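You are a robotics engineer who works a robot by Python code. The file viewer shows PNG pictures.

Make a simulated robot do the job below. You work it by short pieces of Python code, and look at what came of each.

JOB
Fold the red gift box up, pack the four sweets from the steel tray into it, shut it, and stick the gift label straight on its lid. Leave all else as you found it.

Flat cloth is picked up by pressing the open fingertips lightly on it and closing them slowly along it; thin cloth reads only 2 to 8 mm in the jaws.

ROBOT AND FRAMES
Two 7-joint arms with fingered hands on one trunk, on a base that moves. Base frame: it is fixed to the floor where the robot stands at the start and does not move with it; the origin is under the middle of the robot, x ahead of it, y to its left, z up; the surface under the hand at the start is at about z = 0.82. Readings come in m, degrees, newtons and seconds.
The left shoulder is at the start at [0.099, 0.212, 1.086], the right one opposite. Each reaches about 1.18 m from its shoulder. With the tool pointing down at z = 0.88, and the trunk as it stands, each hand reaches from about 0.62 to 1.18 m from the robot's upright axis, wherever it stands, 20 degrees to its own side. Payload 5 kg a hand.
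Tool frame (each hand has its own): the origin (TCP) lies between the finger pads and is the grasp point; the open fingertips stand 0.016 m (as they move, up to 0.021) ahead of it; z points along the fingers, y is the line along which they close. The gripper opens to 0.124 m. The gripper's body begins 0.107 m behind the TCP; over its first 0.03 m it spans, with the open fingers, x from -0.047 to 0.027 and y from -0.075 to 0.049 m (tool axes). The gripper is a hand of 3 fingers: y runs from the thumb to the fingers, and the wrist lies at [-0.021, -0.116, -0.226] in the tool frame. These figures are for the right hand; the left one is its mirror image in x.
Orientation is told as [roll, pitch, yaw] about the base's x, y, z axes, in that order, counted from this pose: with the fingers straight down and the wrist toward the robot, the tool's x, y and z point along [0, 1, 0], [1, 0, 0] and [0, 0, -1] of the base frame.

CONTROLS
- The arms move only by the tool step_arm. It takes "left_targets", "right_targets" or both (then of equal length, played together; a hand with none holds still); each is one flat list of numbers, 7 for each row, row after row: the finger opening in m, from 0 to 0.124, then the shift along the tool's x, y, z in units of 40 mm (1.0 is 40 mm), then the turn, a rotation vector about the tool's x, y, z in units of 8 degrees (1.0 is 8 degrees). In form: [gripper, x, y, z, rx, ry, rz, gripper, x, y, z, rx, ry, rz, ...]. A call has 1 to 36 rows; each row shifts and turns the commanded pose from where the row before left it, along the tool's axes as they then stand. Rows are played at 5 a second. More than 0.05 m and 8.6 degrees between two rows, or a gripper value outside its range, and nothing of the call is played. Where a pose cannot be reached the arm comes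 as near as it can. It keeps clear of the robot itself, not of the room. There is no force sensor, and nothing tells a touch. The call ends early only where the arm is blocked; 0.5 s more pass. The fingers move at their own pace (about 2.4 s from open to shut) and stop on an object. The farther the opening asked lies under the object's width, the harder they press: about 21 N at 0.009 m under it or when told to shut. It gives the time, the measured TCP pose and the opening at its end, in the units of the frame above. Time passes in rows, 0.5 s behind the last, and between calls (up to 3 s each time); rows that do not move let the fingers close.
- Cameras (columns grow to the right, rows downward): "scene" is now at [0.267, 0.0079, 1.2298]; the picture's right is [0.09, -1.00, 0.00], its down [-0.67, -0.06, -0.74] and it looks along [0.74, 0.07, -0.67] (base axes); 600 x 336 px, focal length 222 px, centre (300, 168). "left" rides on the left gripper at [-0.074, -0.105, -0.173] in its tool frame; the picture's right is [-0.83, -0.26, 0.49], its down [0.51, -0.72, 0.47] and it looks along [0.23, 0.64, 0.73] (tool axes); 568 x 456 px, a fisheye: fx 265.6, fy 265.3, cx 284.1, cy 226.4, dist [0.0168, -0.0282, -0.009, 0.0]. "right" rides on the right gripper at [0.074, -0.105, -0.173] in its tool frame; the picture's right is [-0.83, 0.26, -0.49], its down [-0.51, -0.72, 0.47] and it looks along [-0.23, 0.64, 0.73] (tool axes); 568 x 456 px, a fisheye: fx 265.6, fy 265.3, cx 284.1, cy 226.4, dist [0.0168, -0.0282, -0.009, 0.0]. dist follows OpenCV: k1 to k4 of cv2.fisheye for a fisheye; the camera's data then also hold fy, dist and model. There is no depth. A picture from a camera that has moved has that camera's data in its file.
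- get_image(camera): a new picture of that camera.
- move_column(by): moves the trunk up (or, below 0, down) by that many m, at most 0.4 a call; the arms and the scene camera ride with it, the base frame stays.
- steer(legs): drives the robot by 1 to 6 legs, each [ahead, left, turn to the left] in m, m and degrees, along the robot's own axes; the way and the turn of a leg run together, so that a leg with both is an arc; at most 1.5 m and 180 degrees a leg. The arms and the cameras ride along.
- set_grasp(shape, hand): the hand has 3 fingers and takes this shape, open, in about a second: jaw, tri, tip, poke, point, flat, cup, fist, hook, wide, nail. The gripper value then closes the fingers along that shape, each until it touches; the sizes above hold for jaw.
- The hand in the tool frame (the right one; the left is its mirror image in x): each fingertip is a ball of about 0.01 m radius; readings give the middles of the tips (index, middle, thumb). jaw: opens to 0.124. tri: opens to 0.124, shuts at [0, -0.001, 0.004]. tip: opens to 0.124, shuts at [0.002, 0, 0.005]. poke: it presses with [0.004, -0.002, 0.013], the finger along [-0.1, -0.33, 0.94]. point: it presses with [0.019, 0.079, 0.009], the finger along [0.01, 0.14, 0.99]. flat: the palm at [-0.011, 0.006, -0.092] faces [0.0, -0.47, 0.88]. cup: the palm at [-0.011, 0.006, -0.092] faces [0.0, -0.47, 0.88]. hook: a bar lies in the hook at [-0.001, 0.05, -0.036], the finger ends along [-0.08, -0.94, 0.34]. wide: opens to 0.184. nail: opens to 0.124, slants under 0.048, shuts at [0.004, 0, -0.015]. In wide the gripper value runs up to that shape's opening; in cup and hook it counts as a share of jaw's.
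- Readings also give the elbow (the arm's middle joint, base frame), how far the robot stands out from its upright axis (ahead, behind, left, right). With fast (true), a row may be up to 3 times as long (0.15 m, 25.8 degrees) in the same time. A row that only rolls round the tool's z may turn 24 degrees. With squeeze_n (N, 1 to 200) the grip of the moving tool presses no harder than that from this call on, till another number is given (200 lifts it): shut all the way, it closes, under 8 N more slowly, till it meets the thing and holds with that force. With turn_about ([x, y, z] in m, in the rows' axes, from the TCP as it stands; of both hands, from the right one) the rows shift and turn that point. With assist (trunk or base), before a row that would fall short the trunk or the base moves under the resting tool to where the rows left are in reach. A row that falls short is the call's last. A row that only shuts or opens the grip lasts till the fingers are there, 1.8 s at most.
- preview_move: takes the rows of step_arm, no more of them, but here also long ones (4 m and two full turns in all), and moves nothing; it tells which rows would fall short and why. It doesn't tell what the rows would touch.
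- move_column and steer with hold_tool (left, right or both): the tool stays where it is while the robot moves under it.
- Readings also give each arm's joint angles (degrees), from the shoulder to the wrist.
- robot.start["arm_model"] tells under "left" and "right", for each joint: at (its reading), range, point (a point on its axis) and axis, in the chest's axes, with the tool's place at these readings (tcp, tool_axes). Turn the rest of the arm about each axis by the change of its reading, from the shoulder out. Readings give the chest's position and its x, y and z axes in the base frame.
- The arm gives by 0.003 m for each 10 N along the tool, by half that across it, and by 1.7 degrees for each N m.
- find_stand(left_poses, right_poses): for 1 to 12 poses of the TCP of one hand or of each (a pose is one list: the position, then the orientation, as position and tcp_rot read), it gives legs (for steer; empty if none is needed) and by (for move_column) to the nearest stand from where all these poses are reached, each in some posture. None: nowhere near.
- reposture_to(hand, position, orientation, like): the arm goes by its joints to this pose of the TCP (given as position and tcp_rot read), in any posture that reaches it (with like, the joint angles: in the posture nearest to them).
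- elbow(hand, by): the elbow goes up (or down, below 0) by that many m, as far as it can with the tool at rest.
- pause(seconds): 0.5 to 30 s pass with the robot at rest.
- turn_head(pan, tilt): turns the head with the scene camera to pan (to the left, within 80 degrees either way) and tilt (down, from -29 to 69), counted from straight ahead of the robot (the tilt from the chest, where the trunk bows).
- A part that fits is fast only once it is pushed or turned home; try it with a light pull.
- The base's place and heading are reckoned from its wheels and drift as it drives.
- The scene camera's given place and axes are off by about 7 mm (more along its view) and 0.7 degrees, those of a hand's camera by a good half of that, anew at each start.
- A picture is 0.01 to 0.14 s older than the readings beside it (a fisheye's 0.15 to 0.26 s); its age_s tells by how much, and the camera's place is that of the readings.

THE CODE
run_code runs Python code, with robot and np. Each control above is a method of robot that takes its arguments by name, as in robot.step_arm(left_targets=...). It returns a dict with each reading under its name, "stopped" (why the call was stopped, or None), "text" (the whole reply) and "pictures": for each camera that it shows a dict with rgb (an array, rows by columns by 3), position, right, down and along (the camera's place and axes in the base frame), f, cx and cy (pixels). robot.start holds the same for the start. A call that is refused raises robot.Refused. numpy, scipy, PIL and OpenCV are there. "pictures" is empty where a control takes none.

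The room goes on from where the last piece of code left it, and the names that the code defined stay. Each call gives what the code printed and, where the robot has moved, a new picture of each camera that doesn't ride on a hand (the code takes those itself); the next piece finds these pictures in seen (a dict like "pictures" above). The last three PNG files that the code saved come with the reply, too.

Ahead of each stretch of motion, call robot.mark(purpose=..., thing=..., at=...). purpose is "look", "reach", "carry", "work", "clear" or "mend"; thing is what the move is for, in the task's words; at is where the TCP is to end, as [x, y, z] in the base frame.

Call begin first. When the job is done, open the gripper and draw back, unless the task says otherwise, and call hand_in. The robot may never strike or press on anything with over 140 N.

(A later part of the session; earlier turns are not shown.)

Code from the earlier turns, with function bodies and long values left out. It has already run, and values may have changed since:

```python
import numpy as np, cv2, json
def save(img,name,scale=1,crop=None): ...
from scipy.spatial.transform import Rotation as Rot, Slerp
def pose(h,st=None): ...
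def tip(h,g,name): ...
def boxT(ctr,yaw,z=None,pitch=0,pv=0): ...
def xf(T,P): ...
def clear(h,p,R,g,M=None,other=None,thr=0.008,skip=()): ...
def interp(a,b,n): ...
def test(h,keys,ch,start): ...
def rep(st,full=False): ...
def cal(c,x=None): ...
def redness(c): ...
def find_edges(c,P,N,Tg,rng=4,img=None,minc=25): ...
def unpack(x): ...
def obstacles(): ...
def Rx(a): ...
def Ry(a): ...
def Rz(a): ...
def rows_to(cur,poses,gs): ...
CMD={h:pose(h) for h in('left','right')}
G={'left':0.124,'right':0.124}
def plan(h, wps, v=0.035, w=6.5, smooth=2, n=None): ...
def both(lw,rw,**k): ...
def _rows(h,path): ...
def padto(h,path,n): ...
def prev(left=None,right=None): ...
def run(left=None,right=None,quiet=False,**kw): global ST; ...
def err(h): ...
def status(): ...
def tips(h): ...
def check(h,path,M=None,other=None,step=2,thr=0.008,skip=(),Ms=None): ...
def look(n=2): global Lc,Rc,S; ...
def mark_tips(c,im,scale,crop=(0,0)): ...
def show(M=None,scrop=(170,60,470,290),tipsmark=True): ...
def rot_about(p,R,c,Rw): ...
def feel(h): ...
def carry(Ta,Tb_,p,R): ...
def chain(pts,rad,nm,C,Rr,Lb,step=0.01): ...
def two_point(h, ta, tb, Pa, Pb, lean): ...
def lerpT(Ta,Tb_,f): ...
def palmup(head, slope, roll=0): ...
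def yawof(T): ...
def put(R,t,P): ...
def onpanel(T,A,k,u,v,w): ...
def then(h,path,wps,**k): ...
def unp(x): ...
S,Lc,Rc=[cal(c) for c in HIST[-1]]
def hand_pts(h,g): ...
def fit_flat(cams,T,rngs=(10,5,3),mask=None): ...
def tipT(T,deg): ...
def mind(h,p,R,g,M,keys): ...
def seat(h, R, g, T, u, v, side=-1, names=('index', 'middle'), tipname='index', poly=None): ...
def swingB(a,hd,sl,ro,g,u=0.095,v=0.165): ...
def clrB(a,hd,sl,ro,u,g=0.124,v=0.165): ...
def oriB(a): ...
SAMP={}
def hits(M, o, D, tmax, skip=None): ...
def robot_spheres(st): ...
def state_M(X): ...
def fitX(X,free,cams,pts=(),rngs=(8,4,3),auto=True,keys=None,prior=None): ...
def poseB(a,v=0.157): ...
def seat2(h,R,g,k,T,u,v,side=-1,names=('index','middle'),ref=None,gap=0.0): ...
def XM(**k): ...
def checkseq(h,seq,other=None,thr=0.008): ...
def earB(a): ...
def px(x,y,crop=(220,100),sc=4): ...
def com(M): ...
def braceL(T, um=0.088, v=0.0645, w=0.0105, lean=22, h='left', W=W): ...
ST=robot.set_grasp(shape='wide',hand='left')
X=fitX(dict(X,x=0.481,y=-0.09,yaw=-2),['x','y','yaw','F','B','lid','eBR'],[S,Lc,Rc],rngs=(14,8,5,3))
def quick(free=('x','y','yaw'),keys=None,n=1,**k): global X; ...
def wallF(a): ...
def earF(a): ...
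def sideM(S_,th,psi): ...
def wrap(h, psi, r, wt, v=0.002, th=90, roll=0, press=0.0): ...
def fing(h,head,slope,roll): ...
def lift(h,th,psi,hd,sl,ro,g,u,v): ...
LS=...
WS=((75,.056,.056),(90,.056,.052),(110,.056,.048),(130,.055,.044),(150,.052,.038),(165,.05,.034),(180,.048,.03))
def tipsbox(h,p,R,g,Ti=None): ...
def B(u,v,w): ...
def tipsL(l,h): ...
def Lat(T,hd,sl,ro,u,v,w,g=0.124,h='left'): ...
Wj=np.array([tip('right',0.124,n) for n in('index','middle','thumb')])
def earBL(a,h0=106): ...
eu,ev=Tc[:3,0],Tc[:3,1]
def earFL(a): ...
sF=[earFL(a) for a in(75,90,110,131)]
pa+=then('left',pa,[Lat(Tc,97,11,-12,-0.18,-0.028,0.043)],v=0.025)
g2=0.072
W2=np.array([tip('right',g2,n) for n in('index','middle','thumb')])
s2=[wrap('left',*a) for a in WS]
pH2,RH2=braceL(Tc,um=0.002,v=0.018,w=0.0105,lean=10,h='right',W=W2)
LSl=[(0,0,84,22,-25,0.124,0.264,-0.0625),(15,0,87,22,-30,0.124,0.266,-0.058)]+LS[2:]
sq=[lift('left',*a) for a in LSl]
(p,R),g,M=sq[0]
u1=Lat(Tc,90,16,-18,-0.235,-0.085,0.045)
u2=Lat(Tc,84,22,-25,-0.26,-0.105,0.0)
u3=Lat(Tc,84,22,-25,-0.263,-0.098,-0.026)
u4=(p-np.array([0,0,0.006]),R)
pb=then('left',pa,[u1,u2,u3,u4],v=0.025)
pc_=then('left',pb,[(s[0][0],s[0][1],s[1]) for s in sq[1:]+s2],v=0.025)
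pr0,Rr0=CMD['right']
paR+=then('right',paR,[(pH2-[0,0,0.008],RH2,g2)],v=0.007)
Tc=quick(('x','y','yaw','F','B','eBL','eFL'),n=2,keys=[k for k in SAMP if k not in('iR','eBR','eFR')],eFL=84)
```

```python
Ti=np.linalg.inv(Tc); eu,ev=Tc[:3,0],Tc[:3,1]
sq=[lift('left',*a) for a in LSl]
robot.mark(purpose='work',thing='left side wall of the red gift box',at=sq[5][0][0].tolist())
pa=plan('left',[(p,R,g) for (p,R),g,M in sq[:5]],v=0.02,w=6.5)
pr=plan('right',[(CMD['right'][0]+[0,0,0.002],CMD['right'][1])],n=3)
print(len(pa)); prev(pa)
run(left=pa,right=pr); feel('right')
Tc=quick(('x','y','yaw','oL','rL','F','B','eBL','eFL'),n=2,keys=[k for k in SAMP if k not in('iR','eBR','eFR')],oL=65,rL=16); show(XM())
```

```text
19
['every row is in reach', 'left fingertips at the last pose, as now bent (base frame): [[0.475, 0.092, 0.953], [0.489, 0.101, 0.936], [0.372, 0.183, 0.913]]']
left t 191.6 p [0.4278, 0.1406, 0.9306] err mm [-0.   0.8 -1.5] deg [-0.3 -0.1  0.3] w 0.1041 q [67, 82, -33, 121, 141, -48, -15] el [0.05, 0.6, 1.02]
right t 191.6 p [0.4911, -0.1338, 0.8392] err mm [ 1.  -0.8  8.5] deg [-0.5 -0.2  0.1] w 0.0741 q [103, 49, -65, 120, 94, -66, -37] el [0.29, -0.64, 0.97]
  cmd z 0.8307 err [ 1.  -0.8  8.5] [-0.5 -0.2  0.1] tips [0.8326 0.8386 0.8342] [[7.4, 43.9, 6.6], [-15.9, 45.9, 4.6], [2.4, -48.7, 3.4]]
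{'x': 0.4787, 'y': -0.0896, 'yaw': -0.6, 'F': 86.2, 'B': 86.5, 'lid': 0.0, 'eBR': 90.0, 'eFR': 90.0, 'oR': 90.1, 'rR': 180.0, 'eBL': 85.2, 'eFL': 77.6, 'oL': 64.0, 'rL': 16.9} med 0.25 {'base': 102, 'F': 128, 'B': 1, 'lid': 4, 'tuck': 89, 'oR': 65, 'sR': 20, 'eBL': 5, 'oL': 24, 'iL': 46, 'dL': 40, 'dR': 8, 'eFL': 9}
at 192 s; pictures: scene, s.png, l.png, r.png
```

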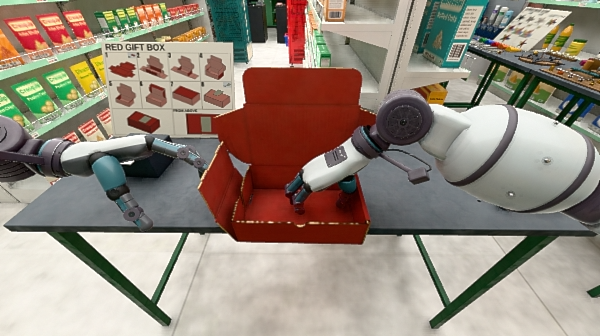

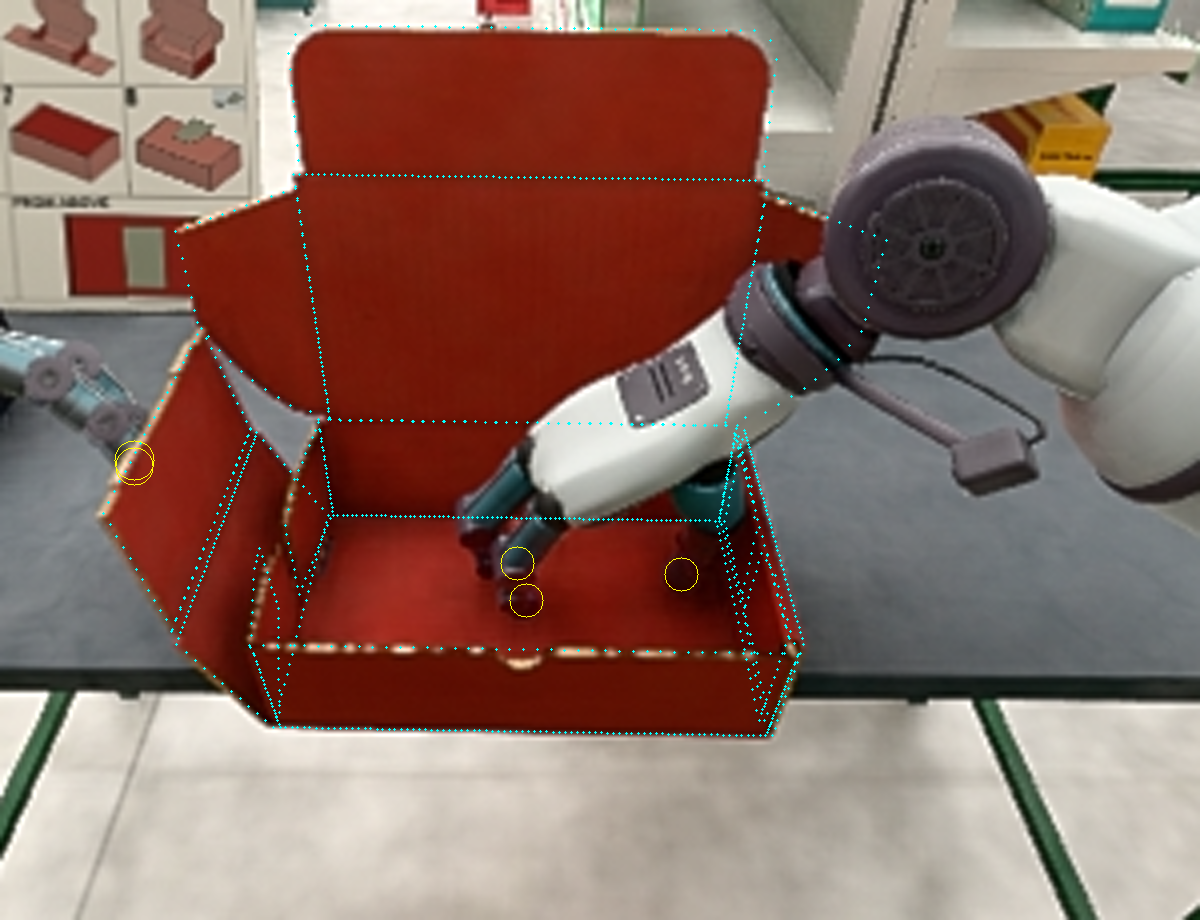

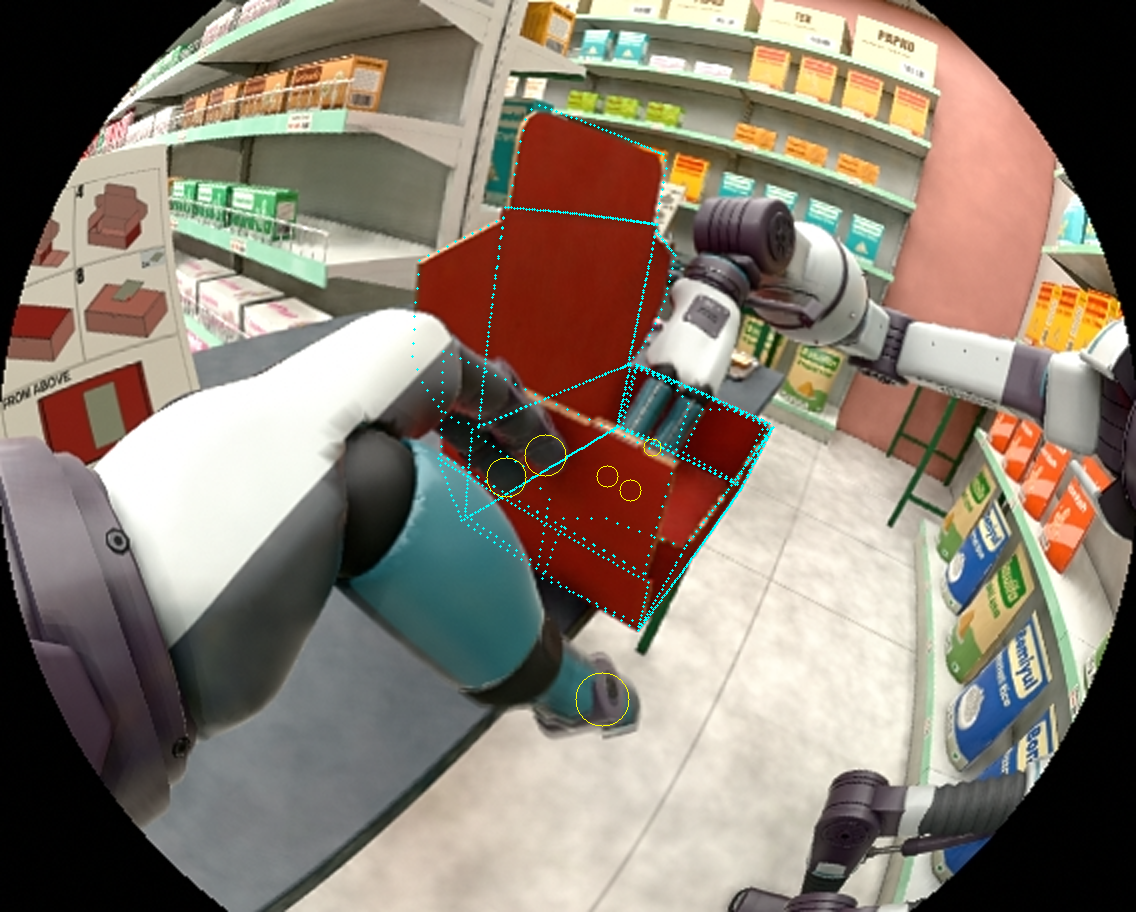

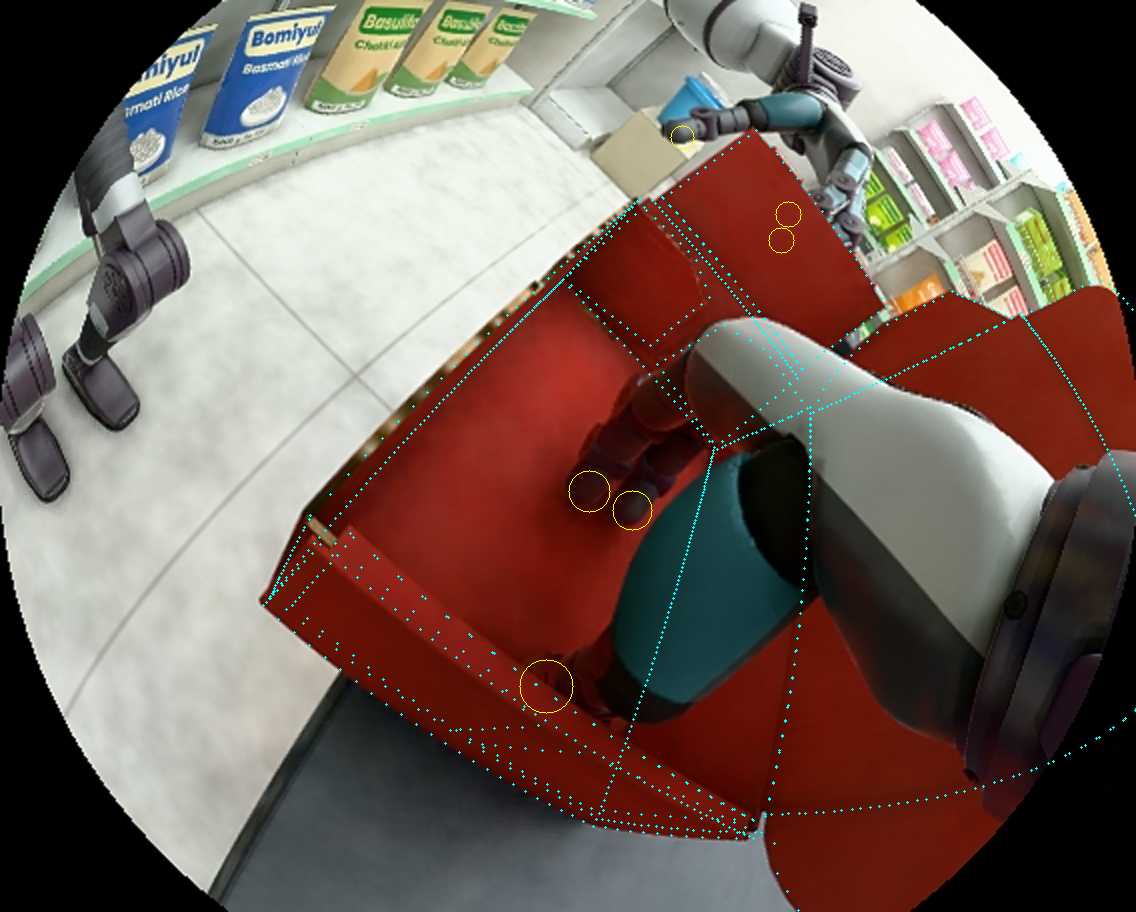

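```python
X.update(eBL=86,eFL=86); Ti=np.linalg.inv(Tc); eu,ev=Tc[:3,0],Tc[:3,1]
sq=[lift('left',*a) for a in LSl]
WSl=((75,.056,.056),(90,.056,.052),(110,.057,.047),(130,.058,.040))
s2=[wrap('left',*a) for a in WSl]
pa=plan('left',[(p,R,g) for (p,R),g,M in sq[5:]+s2],v=0.016,w=6)
print(len(pa)); prev(pa); checkseq('left',sq[5:]+s2,thr=0.004)
run(left=pa); feel('right')
Tc=quick(('x','y','yaw','oL','F','B'),n=2,keys=[k for k in SAMP if k not in('iR','eBR','eFR','iL','eBL','eFL')],oL=90,rL=128,eBL=90,eFL=90); show(XM())
print([(xf(np.linalg.inv(Tc),t)*1000).round(1).tolist() for t in tips('left')])
```

```text
18
['every row is in reach', 'left fingertips at the last pose, as now bent (base frame): [[0.468, -0.052, 0.88], [0.493, -0.045, 0.877], [0.479, 0.079, 0.856]]']
  left 0 ['iL/indextip:0']
  left 1 ['iL/middletip:0']
  left 2 ['iL/indextip:0']
  left 3 ['oL/thumbtip:1', 'iL/indextip:0']
  left 4 ['oL/thumbtip:1', 'iL/indextip:0']
  left 5 ['oL/thumbtip:1', 'iL/indextip:0', 'otherhand/middletip:27']
  left 6 ['oL/thumbtip:0', 'iL/indextip:0', 'otherhand/middle2:21']
left 7 rows; end q [ 85.  50. -40. 119. 101. -76. -33.] elbow [0.24 0.48 0.89]
left t 196.2 p [0.4797, 0.0173, 0.8741] err mm [1.3 1.  3.2] deg [-0.2  0.1  0.2] w 0.05 q [90, 53, -47, 119, 104, -71, -34] el [0.24, 0.49, 0.93]
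right t 196.2 p [0.49, -0.1345, 0.8394] err mm [-0.1 -1.5  8.7] deg [-0.6 -0.1 -0.3] w 0.0708 q [103, 49, -65, 121, 94, -66, -36] el [0.29, -0.64, 0.97]
  cmd z 0.8307 err [-0.1 -1.5  8.7] [-0.6 -0.1 -0.3] tips [0.8334 0.8379 0.8345] [[7.8, 45.5, 5.9], [-14.5, 45.3, 5.2], [-0.2, -49.0, 3.8]]
{'x': 0.4789, 'y': -0.0889, 'yaw': -0.8, 'F': 87.0, 'B': 86.4, 'lid': 0.0, 'eBR': 90.0, 'eFR': 90.0, 'oR': 90.1, 'rR': 180.0, 'eBL': 90.0, 'eFL': 90.0, 'oL': 89.6, 'rL': 128.0} med 0.41 {'base': 70, 'F': 126, 'lid': 3, 'tuck': 70, 'oR': 63, 'sR': 18, 'oL': 45, 'sL': 23, 'dL': 23, 'dR': 12}
[[-72.2, -10.1, 54.1], [-70.0, 15.1, 53.9], [-139.4, -1.3, 44.0]]
at 196 s; pictures: scene, s.png, l.png, r.png
```

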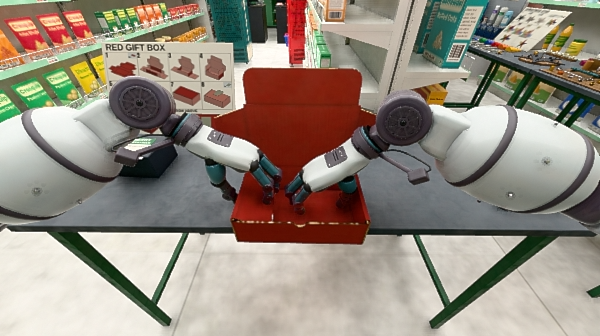

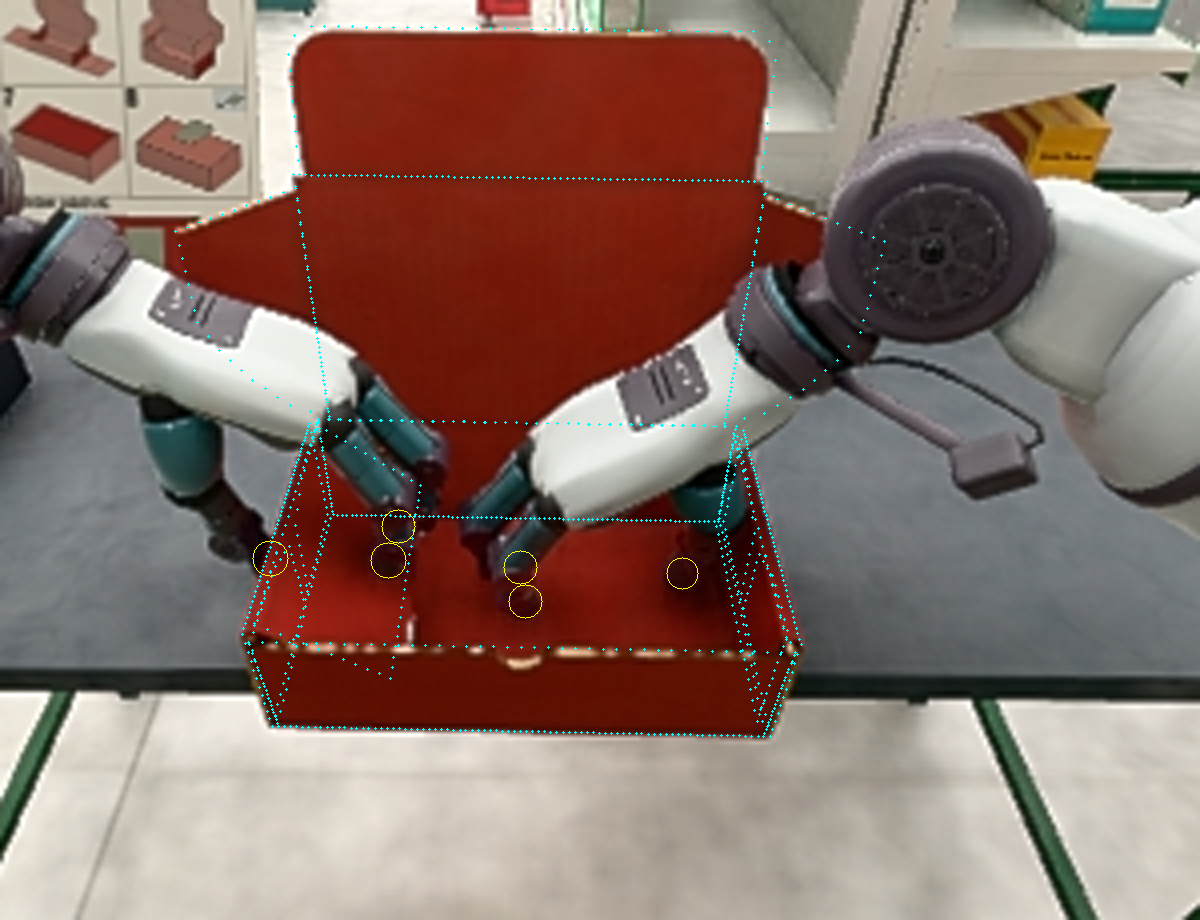

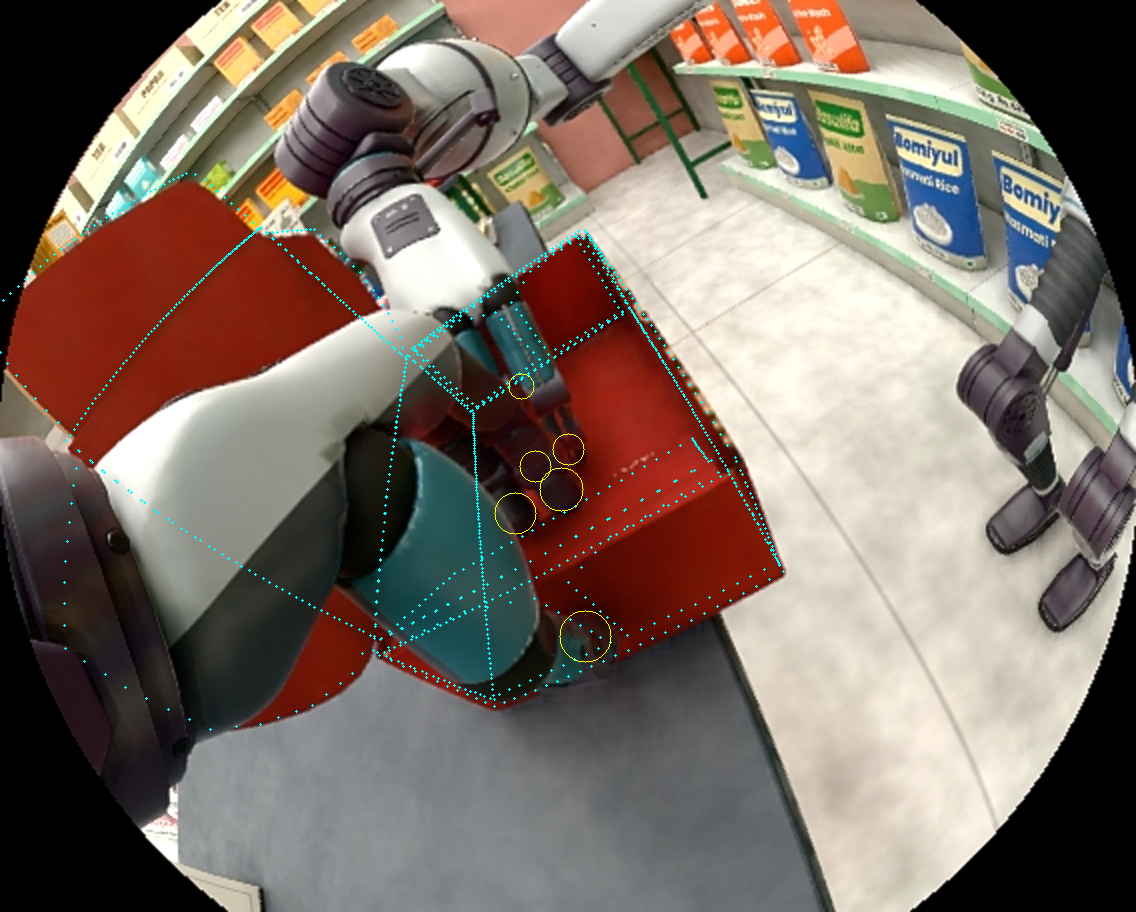

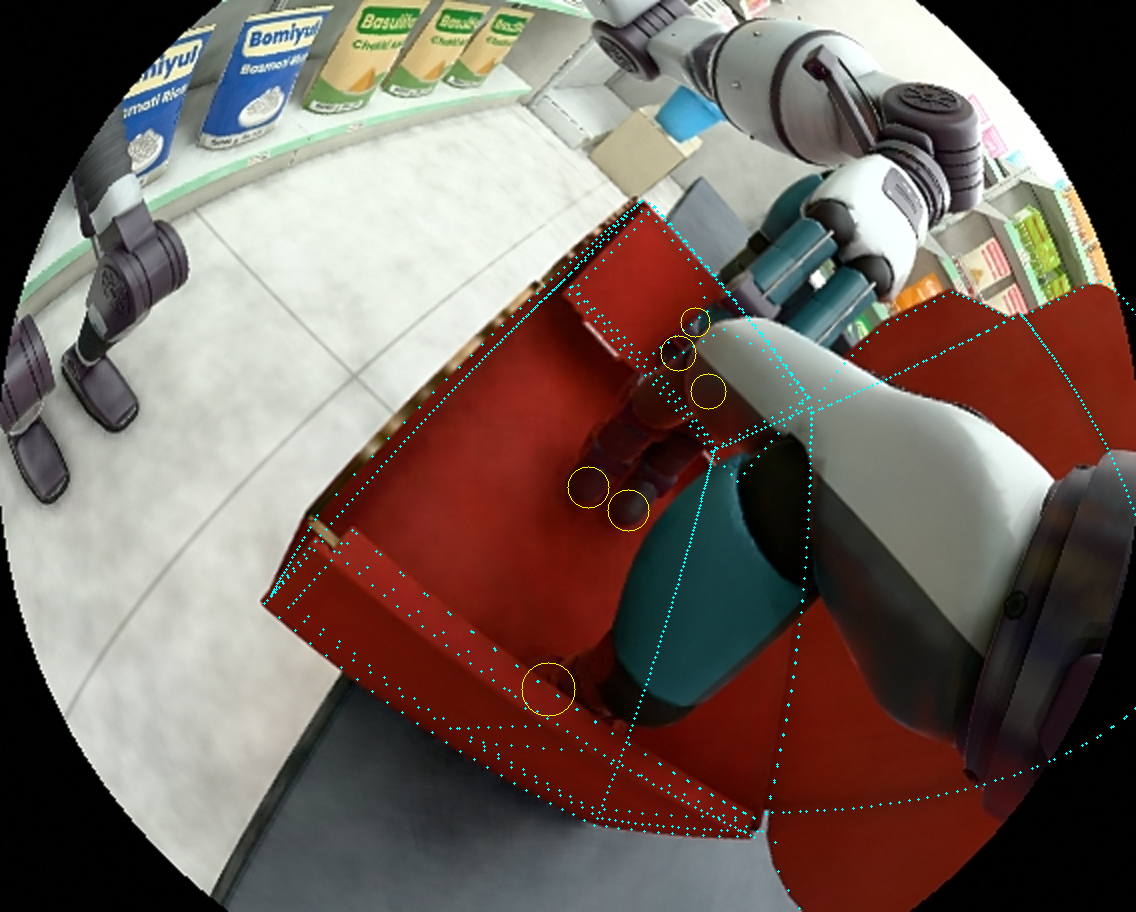

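```python
Ti=np.linalg.inv(Tc); eu,ev=Tc[:3,0],Tc[:3,1]
s3=[wrap('left',*a) for a in((145,.060,.031),(158,.062,.021),(166,.0630,.016))]
for (p,R),g,M in s3: print(xf(Ti,p).round(4),round(g,3),tipsbox('left',p,R,g))
pa=plan('left',[(p,R,g) for (p,R),g,M in s3],n=7)
pE,RE=pa[-1][:2]; bE=xf(Ti,pE)
pa+=[(B(u_,bE[1],0.0188),RE,0.0) for u_ in(-0.120,-0.123,-0.126,-0.129,-0.1315,-0.1335,-0.1335)]
run(left=pa,squeeze_n=60)
print([(xf(Ti,t)*1000).round(1).tolist() for t in tips('left')],ST['left_fingertips'])
Tc=quick(('x','y','yaw','oL','F','B'),n=2,keys=[k for k in SAMP if k not in('iR','eBR','eFR','iL','eBL','eFL')],oL=90,rL=180); show(XM())
print([(xf(np.linalg.inv(Tc),t)*1000).round(1).tolist() for t in tips('left')])
save(Rc['rgb'],'c.png',6,(270,90,400,230))
```

```text
[-0.1095 -0.0015  0.038 ] 0.041 [[-79.0, -10.0, 36.0], [-79.0, 14.0, 36.0], [-140.0, -2.0, 31.0]]
[-0.1144 -0.0015  0.0274] 0.031 [[-89.0, -10.0, 25.0], [-89.0, 14.0, 25.0], [-140.0, -2.0, 21.0]]
[-0.1182 -0.0015  0.0221] 0.023 [[-97.0, -10.0, 19.0], [-96.0, 14.0, 19.0], [-140.0, -2.0, 16.0]]
left t 199.6 p [0.4796, 0.0416, 0.8444] err mm [ 0.2 -3.   4.6] deg [-0.6 -0.1  0.2] w 0.0304 q [90, 55, -49, 119, 102, -73, -36] el [0.23, 0.5, 0.93]
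right t 199.6 p [0.4887, -0.1336, 0.839] err mm [-1.4 -0.6  8.3] deg [-0.8 -0.2 -0.2] w 0.0699 q [103, 49, -65, 121, 93, -66, -36] el [0.29, -0.64, 0.97]
[[-104.1, -10.4, 22.6], [-103.8, 15.1, 21.7], [-144.6, -2.4, 20.2]] [[-0.0093, 0.0261, 0.0035], [0.0162, 0.0264, 0.0045], [-0.0012, -0.0144, 0.0017]]
{'x': 0.4798, 'y': -0.0825, 'yaw': -0.6, 'F': 87.5, 'B': 86.8, 'lid': 0.0, 'eBR': 90.0, 'eFR': 90.0, 'oR': 90.1, 'rR': 180.0, 'eBL': 90.0, 'eFL': 90.0, 'oL': 88.2, 'rL': 180.0} med 0.36 {'base': 65, 'F': 122, 'lid': 2, 'tuck': 59, 'oR': 61, 'sR': 15, 'oL': 40, 'sL': 17, 'dL': 24, 'dR': 21}
[[-97.8, -10.8, 22.6], [-97.3, 14.7, 21.7], [-138.2, -2.6, 20.2]]
at 200 s; pictures: scene, l.png, r.png, c.png
```

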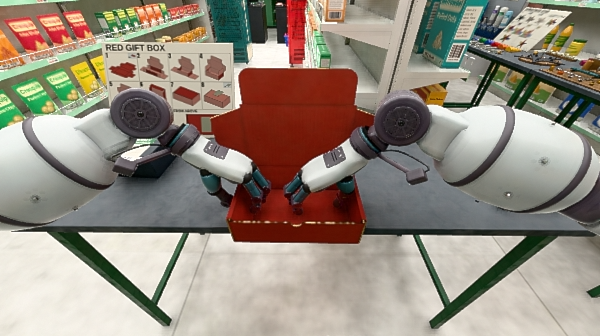

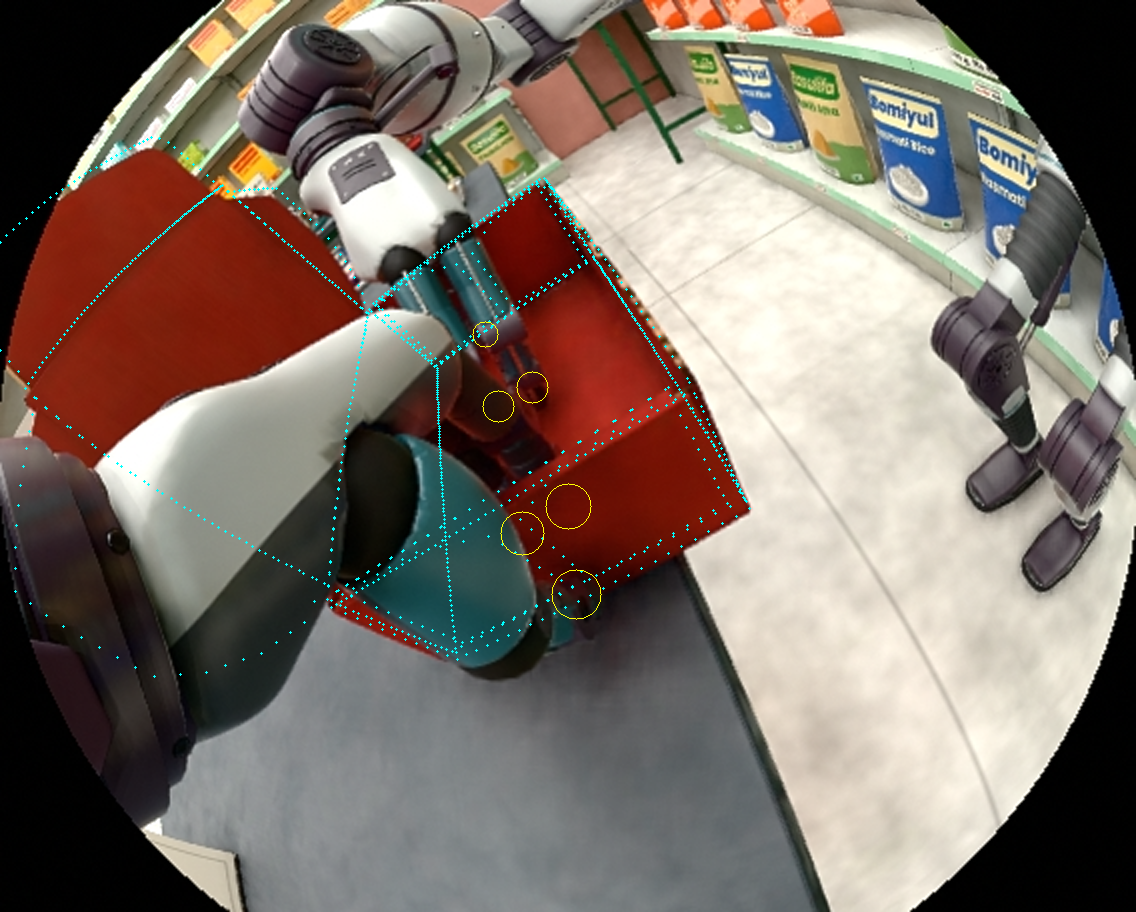

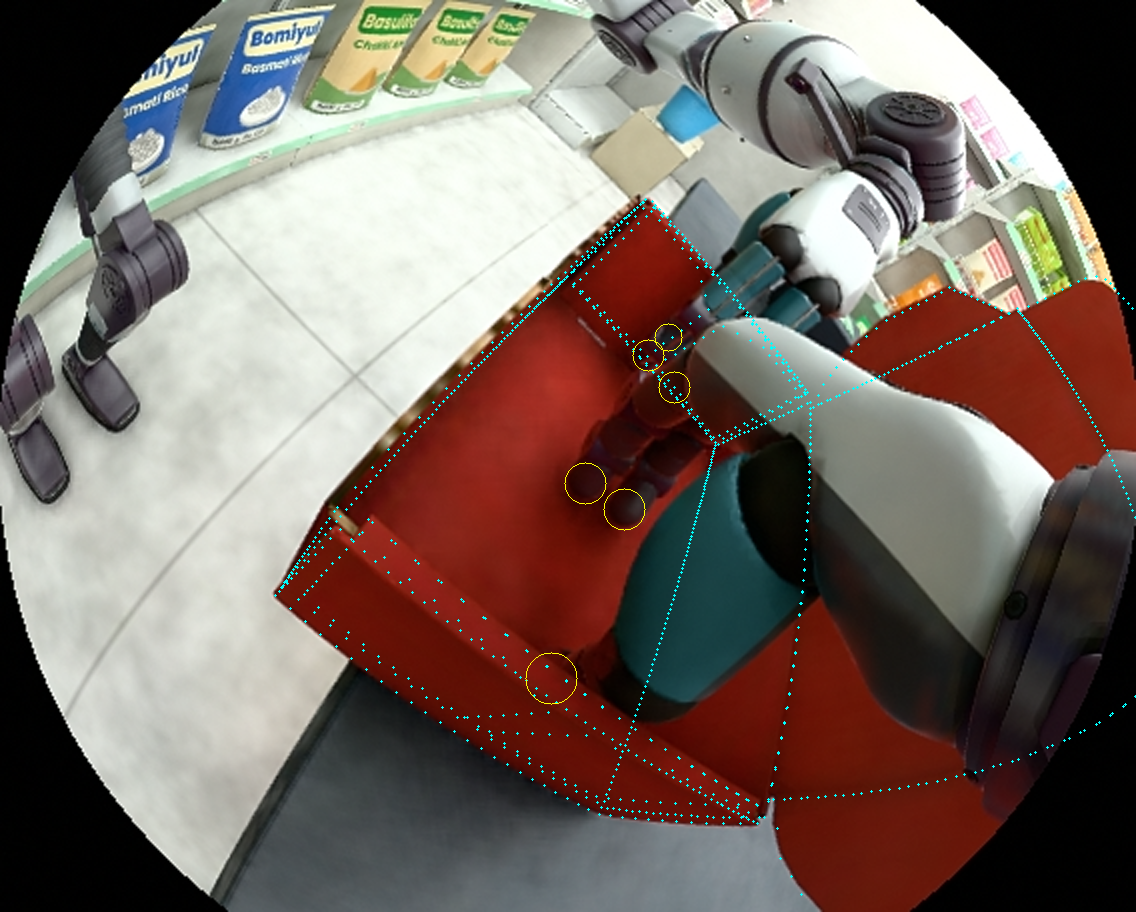

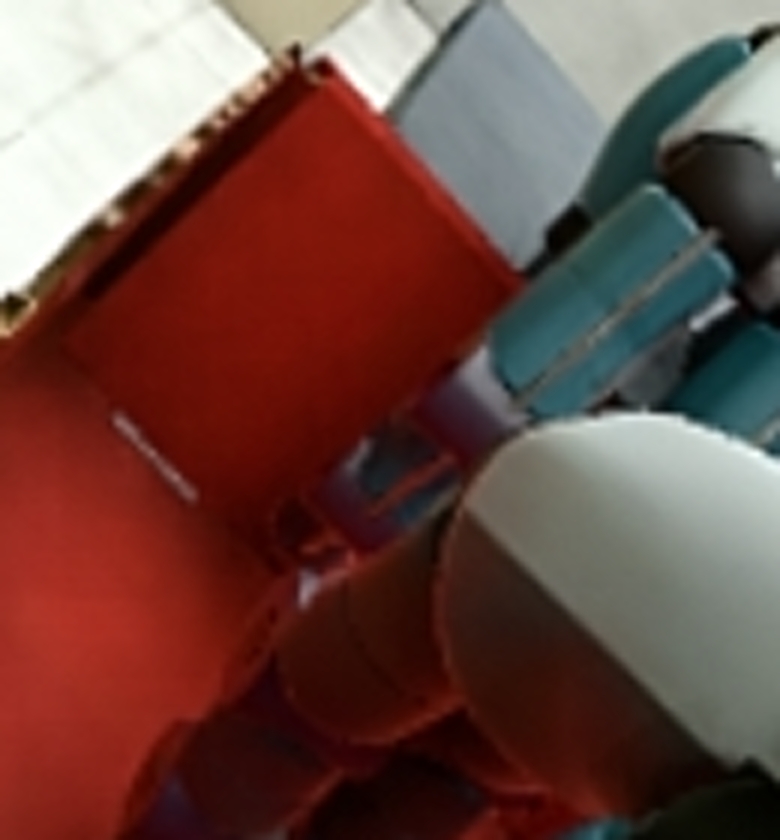

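```python
Ti=np.linalg.inv(Tc); eu,ev=Tc[:3,0],Tc[:3,1]; vv=-0.0015
pa=[(B(-0.120,vv,0.0225),RE,0.036),(B(-0.1165,vv,0.0215),RE,0.036),(B(-0.116,vv,0.0175),RE,0.036),(B(-0.1165,vv,0.0172),RE,0.036),(B(-0.117,vv,0.0175),RE,0.0),(B(-0.1195,vv,0.018),RE,0.0),(B(-0.122,vv,0.0185),RE,0.0),(B(-0.124,vv,0.019),RE,0.0),(B(-0.124,vv,0.019),RE,0.0)]
run(left=pa)
Tc=quick(('x','y','yaw','oL','F','B'),n=2,keys=[k for k in SAMP if k not in('iR','eBR','eFR','iL','eBL','eFL')],oL=90,rL=180)
print([(xf(np.linalg.inv(Tc),t)*1000).round(1).tolist() for t in tips('left')],ST['left_fingertips'])
save(Rc['rgb'],'c.png',6,(270,90,400,230))
```

```text
left t 202.0 p [0.4798, 0.0403, 0.8391] err mm [ 0.2 -1.2 -0.9] deg [ 0.1 -0.1  0.3] w 0.0282 q [90, 54, -49, 119, 101, -73, -36] el [0.23, 0.5, 0.93]
right t 202.0 p [0.489, -0.1334, 0.8392] err mm [-1.1 -0.4  8.5] deg [-0.6 -0.3 -0.2] w 0.0698 q [103, 49, -65, 121, 93, -66, -36] el [0.29, -0.64, 0.97]
{'x': 0.48, 'y': -0.0828, 'yaw': -0.7, 'F': 86.7, 'B': 86.8, 'lid': 0.0, 'eBR': 90.0, 'eFR': 90.0, 'oR': 90.1, 'rR': 180.0, 'eBL': 90.0, 'eFL': 90.0, 'oL': 88.0, 'rL': 180.0} med 0.34 {'base': 65, 'F': 119, 'lid': 3, 'tuck': 55, 'oR': 61, 'sR': 16, 'oL': 37, 'sL': 16, 'dL': 26, 'dR': 19}
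[[-99.2, -10.5, 17.1], [-98.8, 14.9, 15.8], [-137.3, -2.8, 15.1]] [[-0.0089, 0.0237, 0.0032], [0.0165, 0.024, 0.0046], [-0.0012, -0.0144, 0.0017]]
at 202 s; pictures: scene, c.png
```

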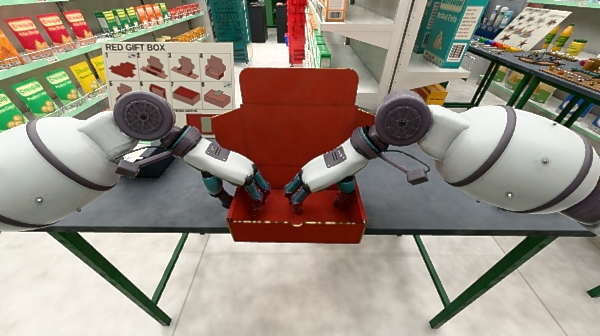

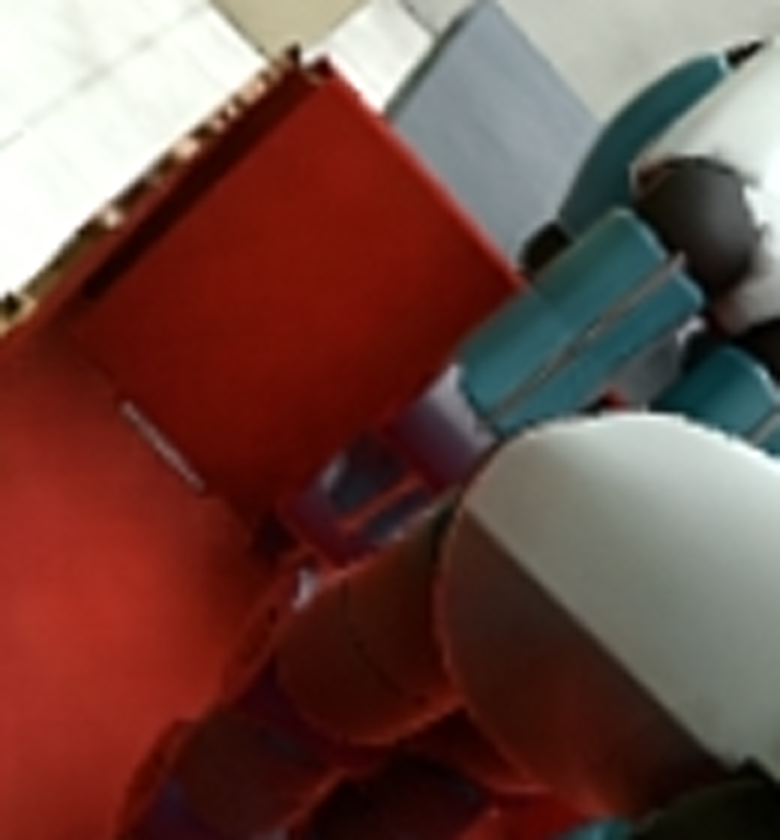

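```python
Ti=np.linalg.inv(Tc)
pa=[(B(u_,vv,w_),RE,0.0) for u_,w_ in((-0.1265,.0193),(-0.129,.0196),(-0.1315,.0198),(-0.134,.0198),(-0.136,.0195),(-0.136,.0195))]
run(left=pa)
Tc=quick(('x','y','yaw','oL','F','B'),n=2,keys=[k for k in SAMP if k not in('iR','eBR','eFR','iL','eBL','eFL')],oL=90,rL=180)
print([(xf(np.linalg.inv(Tc),t)*1000).round(1).tolist() for t in tips('left')],ST['left_fingertips'])
save(Rc['rgb'],'c.png',6,(270,90,400,230))
```

```text
left t 205.7 p [0.4793, 0.0512, 0.84] err mm [-0.8 -2.  -0.5] deg [-0.   0.   0.2] w 0.015 q [89, 56, -48, 118, 102, -73, -37] el [0.22, 0.51, 0.93]
right t 205.7 p [0.4891, -0.1332, 0.8393] err mm [-1.  -0.2  8.6] deg [-0.6 -0.2 -0.2] w 0.0699 q [103, 49, -65, 121, 94, -66, -36] el [0.29, -0.64, 0.97]
{'x': 0.4802, 'y': -0.0823, 'yaw': -0.4, 'F': 86.1, 'B': 86.7, 'lid': 0.0, 'eBR': 90.0, 'eFR': 90.0, 'oR': 90.1, 'rR': 180.0, 'eBL': 90.0, 'eFL': 90.0, 'oL': 88.1, 'rL': 180.0} med 0.33 {'base': 65, 'F': 125, 'lid': 3, 'tuck': 58, 'oR': 60, 'sR': 16, 'oL': 36, 'sL': 15, 'dL': 28, 'dR': 23}
[[-115.0, -10.0, 16.5], [-114.3, 14.1, 17.1], [-138.9, -2.7, 18.1]] [[-0.0081, 0.0182, 0.0042], [0.016, 0.0189, 0.0037], [-0.0009, -0.0055, 0.0004]]
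at 206 s; pictures: scene, c.png
```

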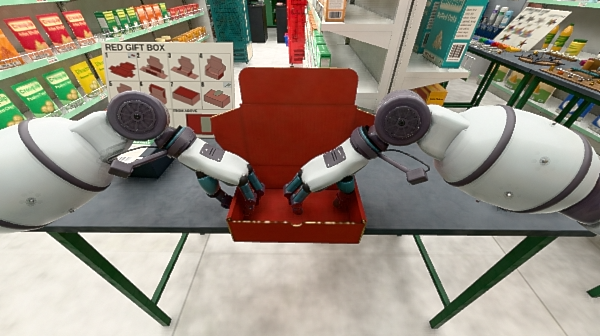

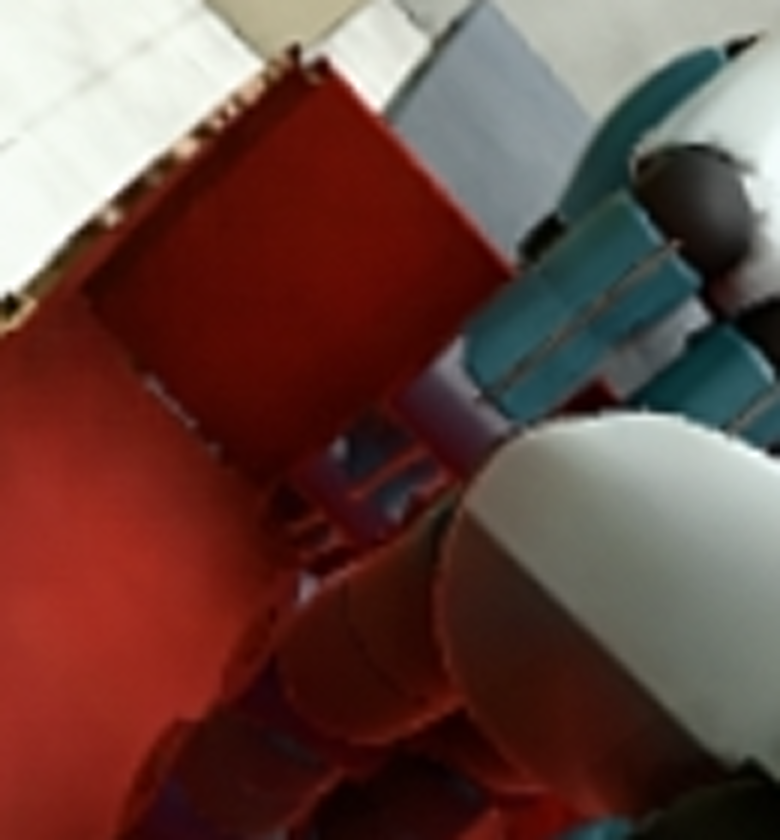

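```python
X.update(oL=90,rL=180); Ti=np.linalg.inv(Tc); eu,ev=Tc[:3,0],Tc[:3,1]
def dust(h,a,lid=None,Bw=None,g=0.11,r=0.051,s=0.067):
    S_='R' if h=='right' else 'L'; sg=1 if h=='right' else -1
    M=XM(**{'d'+S_:a,'lid':X['lid'] if lid is None else lid,'B':X['B'] if Bw is None else Bw})
    R=fing(h,np.interp(a,[0,60,130],[98,92,76]),12,-90)
    return seat2(h,R,g,'d'+S_,M['d'+S_],sg*(0.118+r),0.153+s),g,M
Xo=dict(X); Tnew=boxT([0.60,-0.085],0.0)
pHa,RHa=braceL(Tc,um=0.069,v=0.058,w=0.0135,lean=22,h='right',W=Wj)
pHb,RHb=braceL(Tnew,um=0.069,v=0.0655,w=0.0135,lean=22,h='right',W=Wj)
pr0,Rr0=CMD['right']; pl0,Rl0=CMD['left']
paL=[(B(-0.130,vv,0.0195),RE,0.015),(B(-0.127,vv,0.021),RE,0.028),(B(-0.127,vv,0.028),RE,0.04)]
X.update(x=0.60,y=-0.085,yaw=0.0)
wait=Lat(Tnew,96,16,-100,-0.235,0.06,0.15,g=0.11)
sD=[dust('left',a) for a in(-8,0,30,60,90,110,132)]
for (p,R),g,M in sD: print(tipsbox('left',p,R,g),clear('left',p,R,g,M,other=('right',pHb,RHb,0.124),thr=0.015),clear('right',pHb,RHb,0.124,{'dL':M['dL']},thr=0.03,skip=('table',)))
print(clear('right',pHb,RHb,0.124,XM(B=90,lid=12),thr=0.02))
X.update(Xo)
paL+=then('left',paL,[(B(-0.130,-0.005,0.075),RE,0.06),(B(-0.16,-0.005,0.125),fing('left',90,45,-170),0.08),wait],v=0.03)
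paR=[(pr0,Rr0,G['right'])]*3
paR+=then('right',paR,[(pr0+[0,0,0.018],Rr0),((pr0+pHa)/2+[0,0,0.016],Slerp([0,1],Rot.from_matrix([Rr0,RHa]))(0.5).as_matrix(),0.1),(pHa,RHa,0.124)],v=0.02)
n1=len(paR)
paR+=then('right',paR,[(pHb,RHb)],v=0.014)
print(len(paL),n1,len(paR))
check('left',paL,XM(),other=paR,step=1,thr=0.006); check('right',paR[3:n1],XM(),other=paL[3:],step=1,thr=0.005,skip=('table','base'))
prev(paL,paR)
```

```text
[[-165.0, 104.0, 154.0], [-169.0, 105.0, 130.0], [-220.0, -14.0, 153.0]] ['dL/indextip:0'] []
[[-167.0, 97.0, 154.0], [-171.0, 98.0, 130.0], [-222.0, -21.0, 154.0]] ['dL/indextip:0'] []
[[-167.0, 71.0, 156.0], [-171.0, 71.0, 132.0], [-216.0, -50.0, 155.0]] ['dL/indextip:0'] []
[[-153.0, 48.0, 157.0], [-157.0, 48.0, 133.0], [-196.0, -76.0, 156.0]] ['dL/indextip:0'] []
[[-129.0, 34.0, 158.0], [-133.0, 34.0, 134.0], [-157.0, -93.0, 157.0]] ['dL/indextip:0'] []
[[-111.0, 33.0, 158.0], [-115.0, 33.0, 134.0], [-128.0, -96.0, 157.0]] ['dL/indextip:0'] []
[[-91.0, 39.0, 157.0], [-95.0, 39.0, 134.0], [-98.0, -91.0, 157.0]] ['dL/indextip:0'] ['dL/middle6:26']
['table/indextip:4', 'base/indextip:2', 'B/middletip:1', 'lid/flange:-11', 'tuck/flange:-6', 'dR/flange:-7']
21 10 21
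  left 0 ['table/thumbtip:5', 'base/indextip:5', 'eBL/middletip:2', 'eFL/indextip:2', 'oL/indextip:5', 'iL/indextip:-1']
  left 1 ['table/thumbtip:6']
  left 11 ['dL/middle7:-5']
  left 12 ['dL/middle2:-12']
  left 13 ['dL/index4:-6']
  left 14 ['dL/indextip:-8']
left 21 rows; end q [ 69.  47. -11.  92. 120. -73.  16.] elbow [0.18 0.47 0.83]
  right 0 ['sR/thumb7:4', 'iR/thumb7:4']
  right 1 ['iR/thumb3:5']
right 7 rows; end q [102.  45. -66. 121.  77. -60. -31.] elbow [ 0.31 -0.61  0.95]
['every row is in reach', 'left fingertips at the last pose, as now bent (base frame): [[0.617, 0.17, 0.967], [0.622, 0.176, 0.944], [0.598, 0.185, 0.959]]', 'right fingertips at the last pose, as now bent (base frame): [[0.647, -0.043, 0.833], [0.669, -0.043, 0.841], [0.665, -0.133, 0.835]]']
at 206 s; pictures: scene
```

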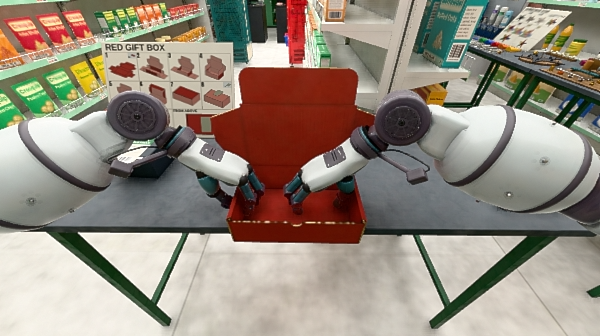

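```python
pHa,RHa=braceL(Tc,um=0.069,v=0.058,w=0.0135,lean=27,h='right',W=Wj)
pHb,RHb=braceL(Tnew,um=0.069,v=0.0655,w=0.0135,lean=27,h='right',W=Wj)
print(clear('right',pHb,RHb,0.124,XM(x=0.6,y=-0.085,yaw=0,B=90,lid=12),thr=0.02))
paL=[(B(-0.130,vv,0.0195),RE,0.015),(B(-0.127,vv,0.021),RE,0.028),(B(-0.127,vv,0.028),RE,0.04)]
paL+=then('left',paL,[(B(-0.130,-0.005,0.075),RE,0.06),(B(-0.165,-0.008,0.125),fing('left',90,50,-172),0.08),Lat(Tc,92,30,-135,-0.235,0.03,0.15,g=0.1),wait],v=0.03)
paR=[(pr0,Rr0,G['right'])]*3
paR+=then('right',paR,[(pr0+[0,0,0.018]-eu*0.003,Rr0),((pr0+pHa)/2+[0,0,0.016],Slerp([0,1],Rot.from_matrix([Rr0,RHa]))(0.5).as_matrix(),0.1),(pHa,RHa,0.124)],v=0.02)
n1=len(paR)
paR+=then('right',paR,[(pHb,RHb)],v=0.014)
Ms=[XM(x=X['x']+max(0,a[0][0]-pHa[0]-0.007)*(i>=n1)) for i,a in enumerate(paR)]
check('left',paL[2:],other=paR[2:],step=1,thr=0.01,Ms=Ms[2:]); check('right',paR[3:],other=paL[3:],step=1,thr=0.005,skip=('table','base','B'),Ms=Ms[3:])
print(len(paL),len(paR))
```

```text
['table/indextip:4', 'base/indextip:2', 'B/middletip:1', 'lid/flange:4', 'tuck/flange:11', 'dR/flange:7']
left 19 rows; end q [ 69.  47. -10.  92. 119. -74.  16.] elbow [0.18 0.47 0.83]
right 18 rows; end q [102.  39. -63. 104.  80. -59. -46.] elbow [ 0.34 -0.57  0.94]
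21 21
at 206 s; pictures: none, as the robot has not moved
```

```python
robot.mark(purpose='carry',thing='red gift box',at=pHb.tolist())
run(left=paL,right=paR,squeeze_n=200)
NOI=[k for k in SAMP if k not in('iR','eBR','eFR','iL','eBL','eFL')]
Tc=quick(('x','y','yaw','F','B','lid'),n=2,keys=NOI,x=0.599,y=-0.085,yaw=0); show(XM(),scrop=(170,50,470,250))
print([(xf(np.linalg.inv(Tc),t)*1000).round(1).tolist() for t in tips('right')])
```

```text
left t 210.9 p [0.6009, 0.1812, 0.9582] err mm [-3.5 -1.1 -0.6] deg [ 0.1 -0.   0.2] w 0.1111 q [82, 64, -41, 93, 144, -58, 2] el [0.16, 0.55, 0.95]
right t 210.9 p [0.6579, -0.0902, 0.838] err mm [ 0.6 -0.6 -0.6] deg [ 0.2 -0.1 -0.3] w 0.1158 q [104, 40, -66, 105, 81, -57, -45] el [0.34, -0.57, 0.95]
{'x': 0.6022, 'y': -0.0852, 'yaw': 0.5, 'F': 86.2, 'B': 85.9, 'lid': 1.2, 'eBR': 90.0, 'eFR': 90.0, 'oR': 90.1, 'rR': 180.0, 'eBL': 90.0, 'eFL': 90.0, 'oL': 90.0, 'rL': 180.0} med 0.25 {'base': 71, 'F': 115, 'lid': 4, 'tuck': 82, 'oR': 35, 'sR': 25, 'oL': 49, 'sL': 33, 'dL': 58, 'B': 7, 'dR': 23}
[[-65.1, 43.4, 11.9], [-67.5, 64.6, 22.6], [76.9, 63.4, 13.1]]
at 211 s; pictures: scene, s.png, l.png, r.png
```

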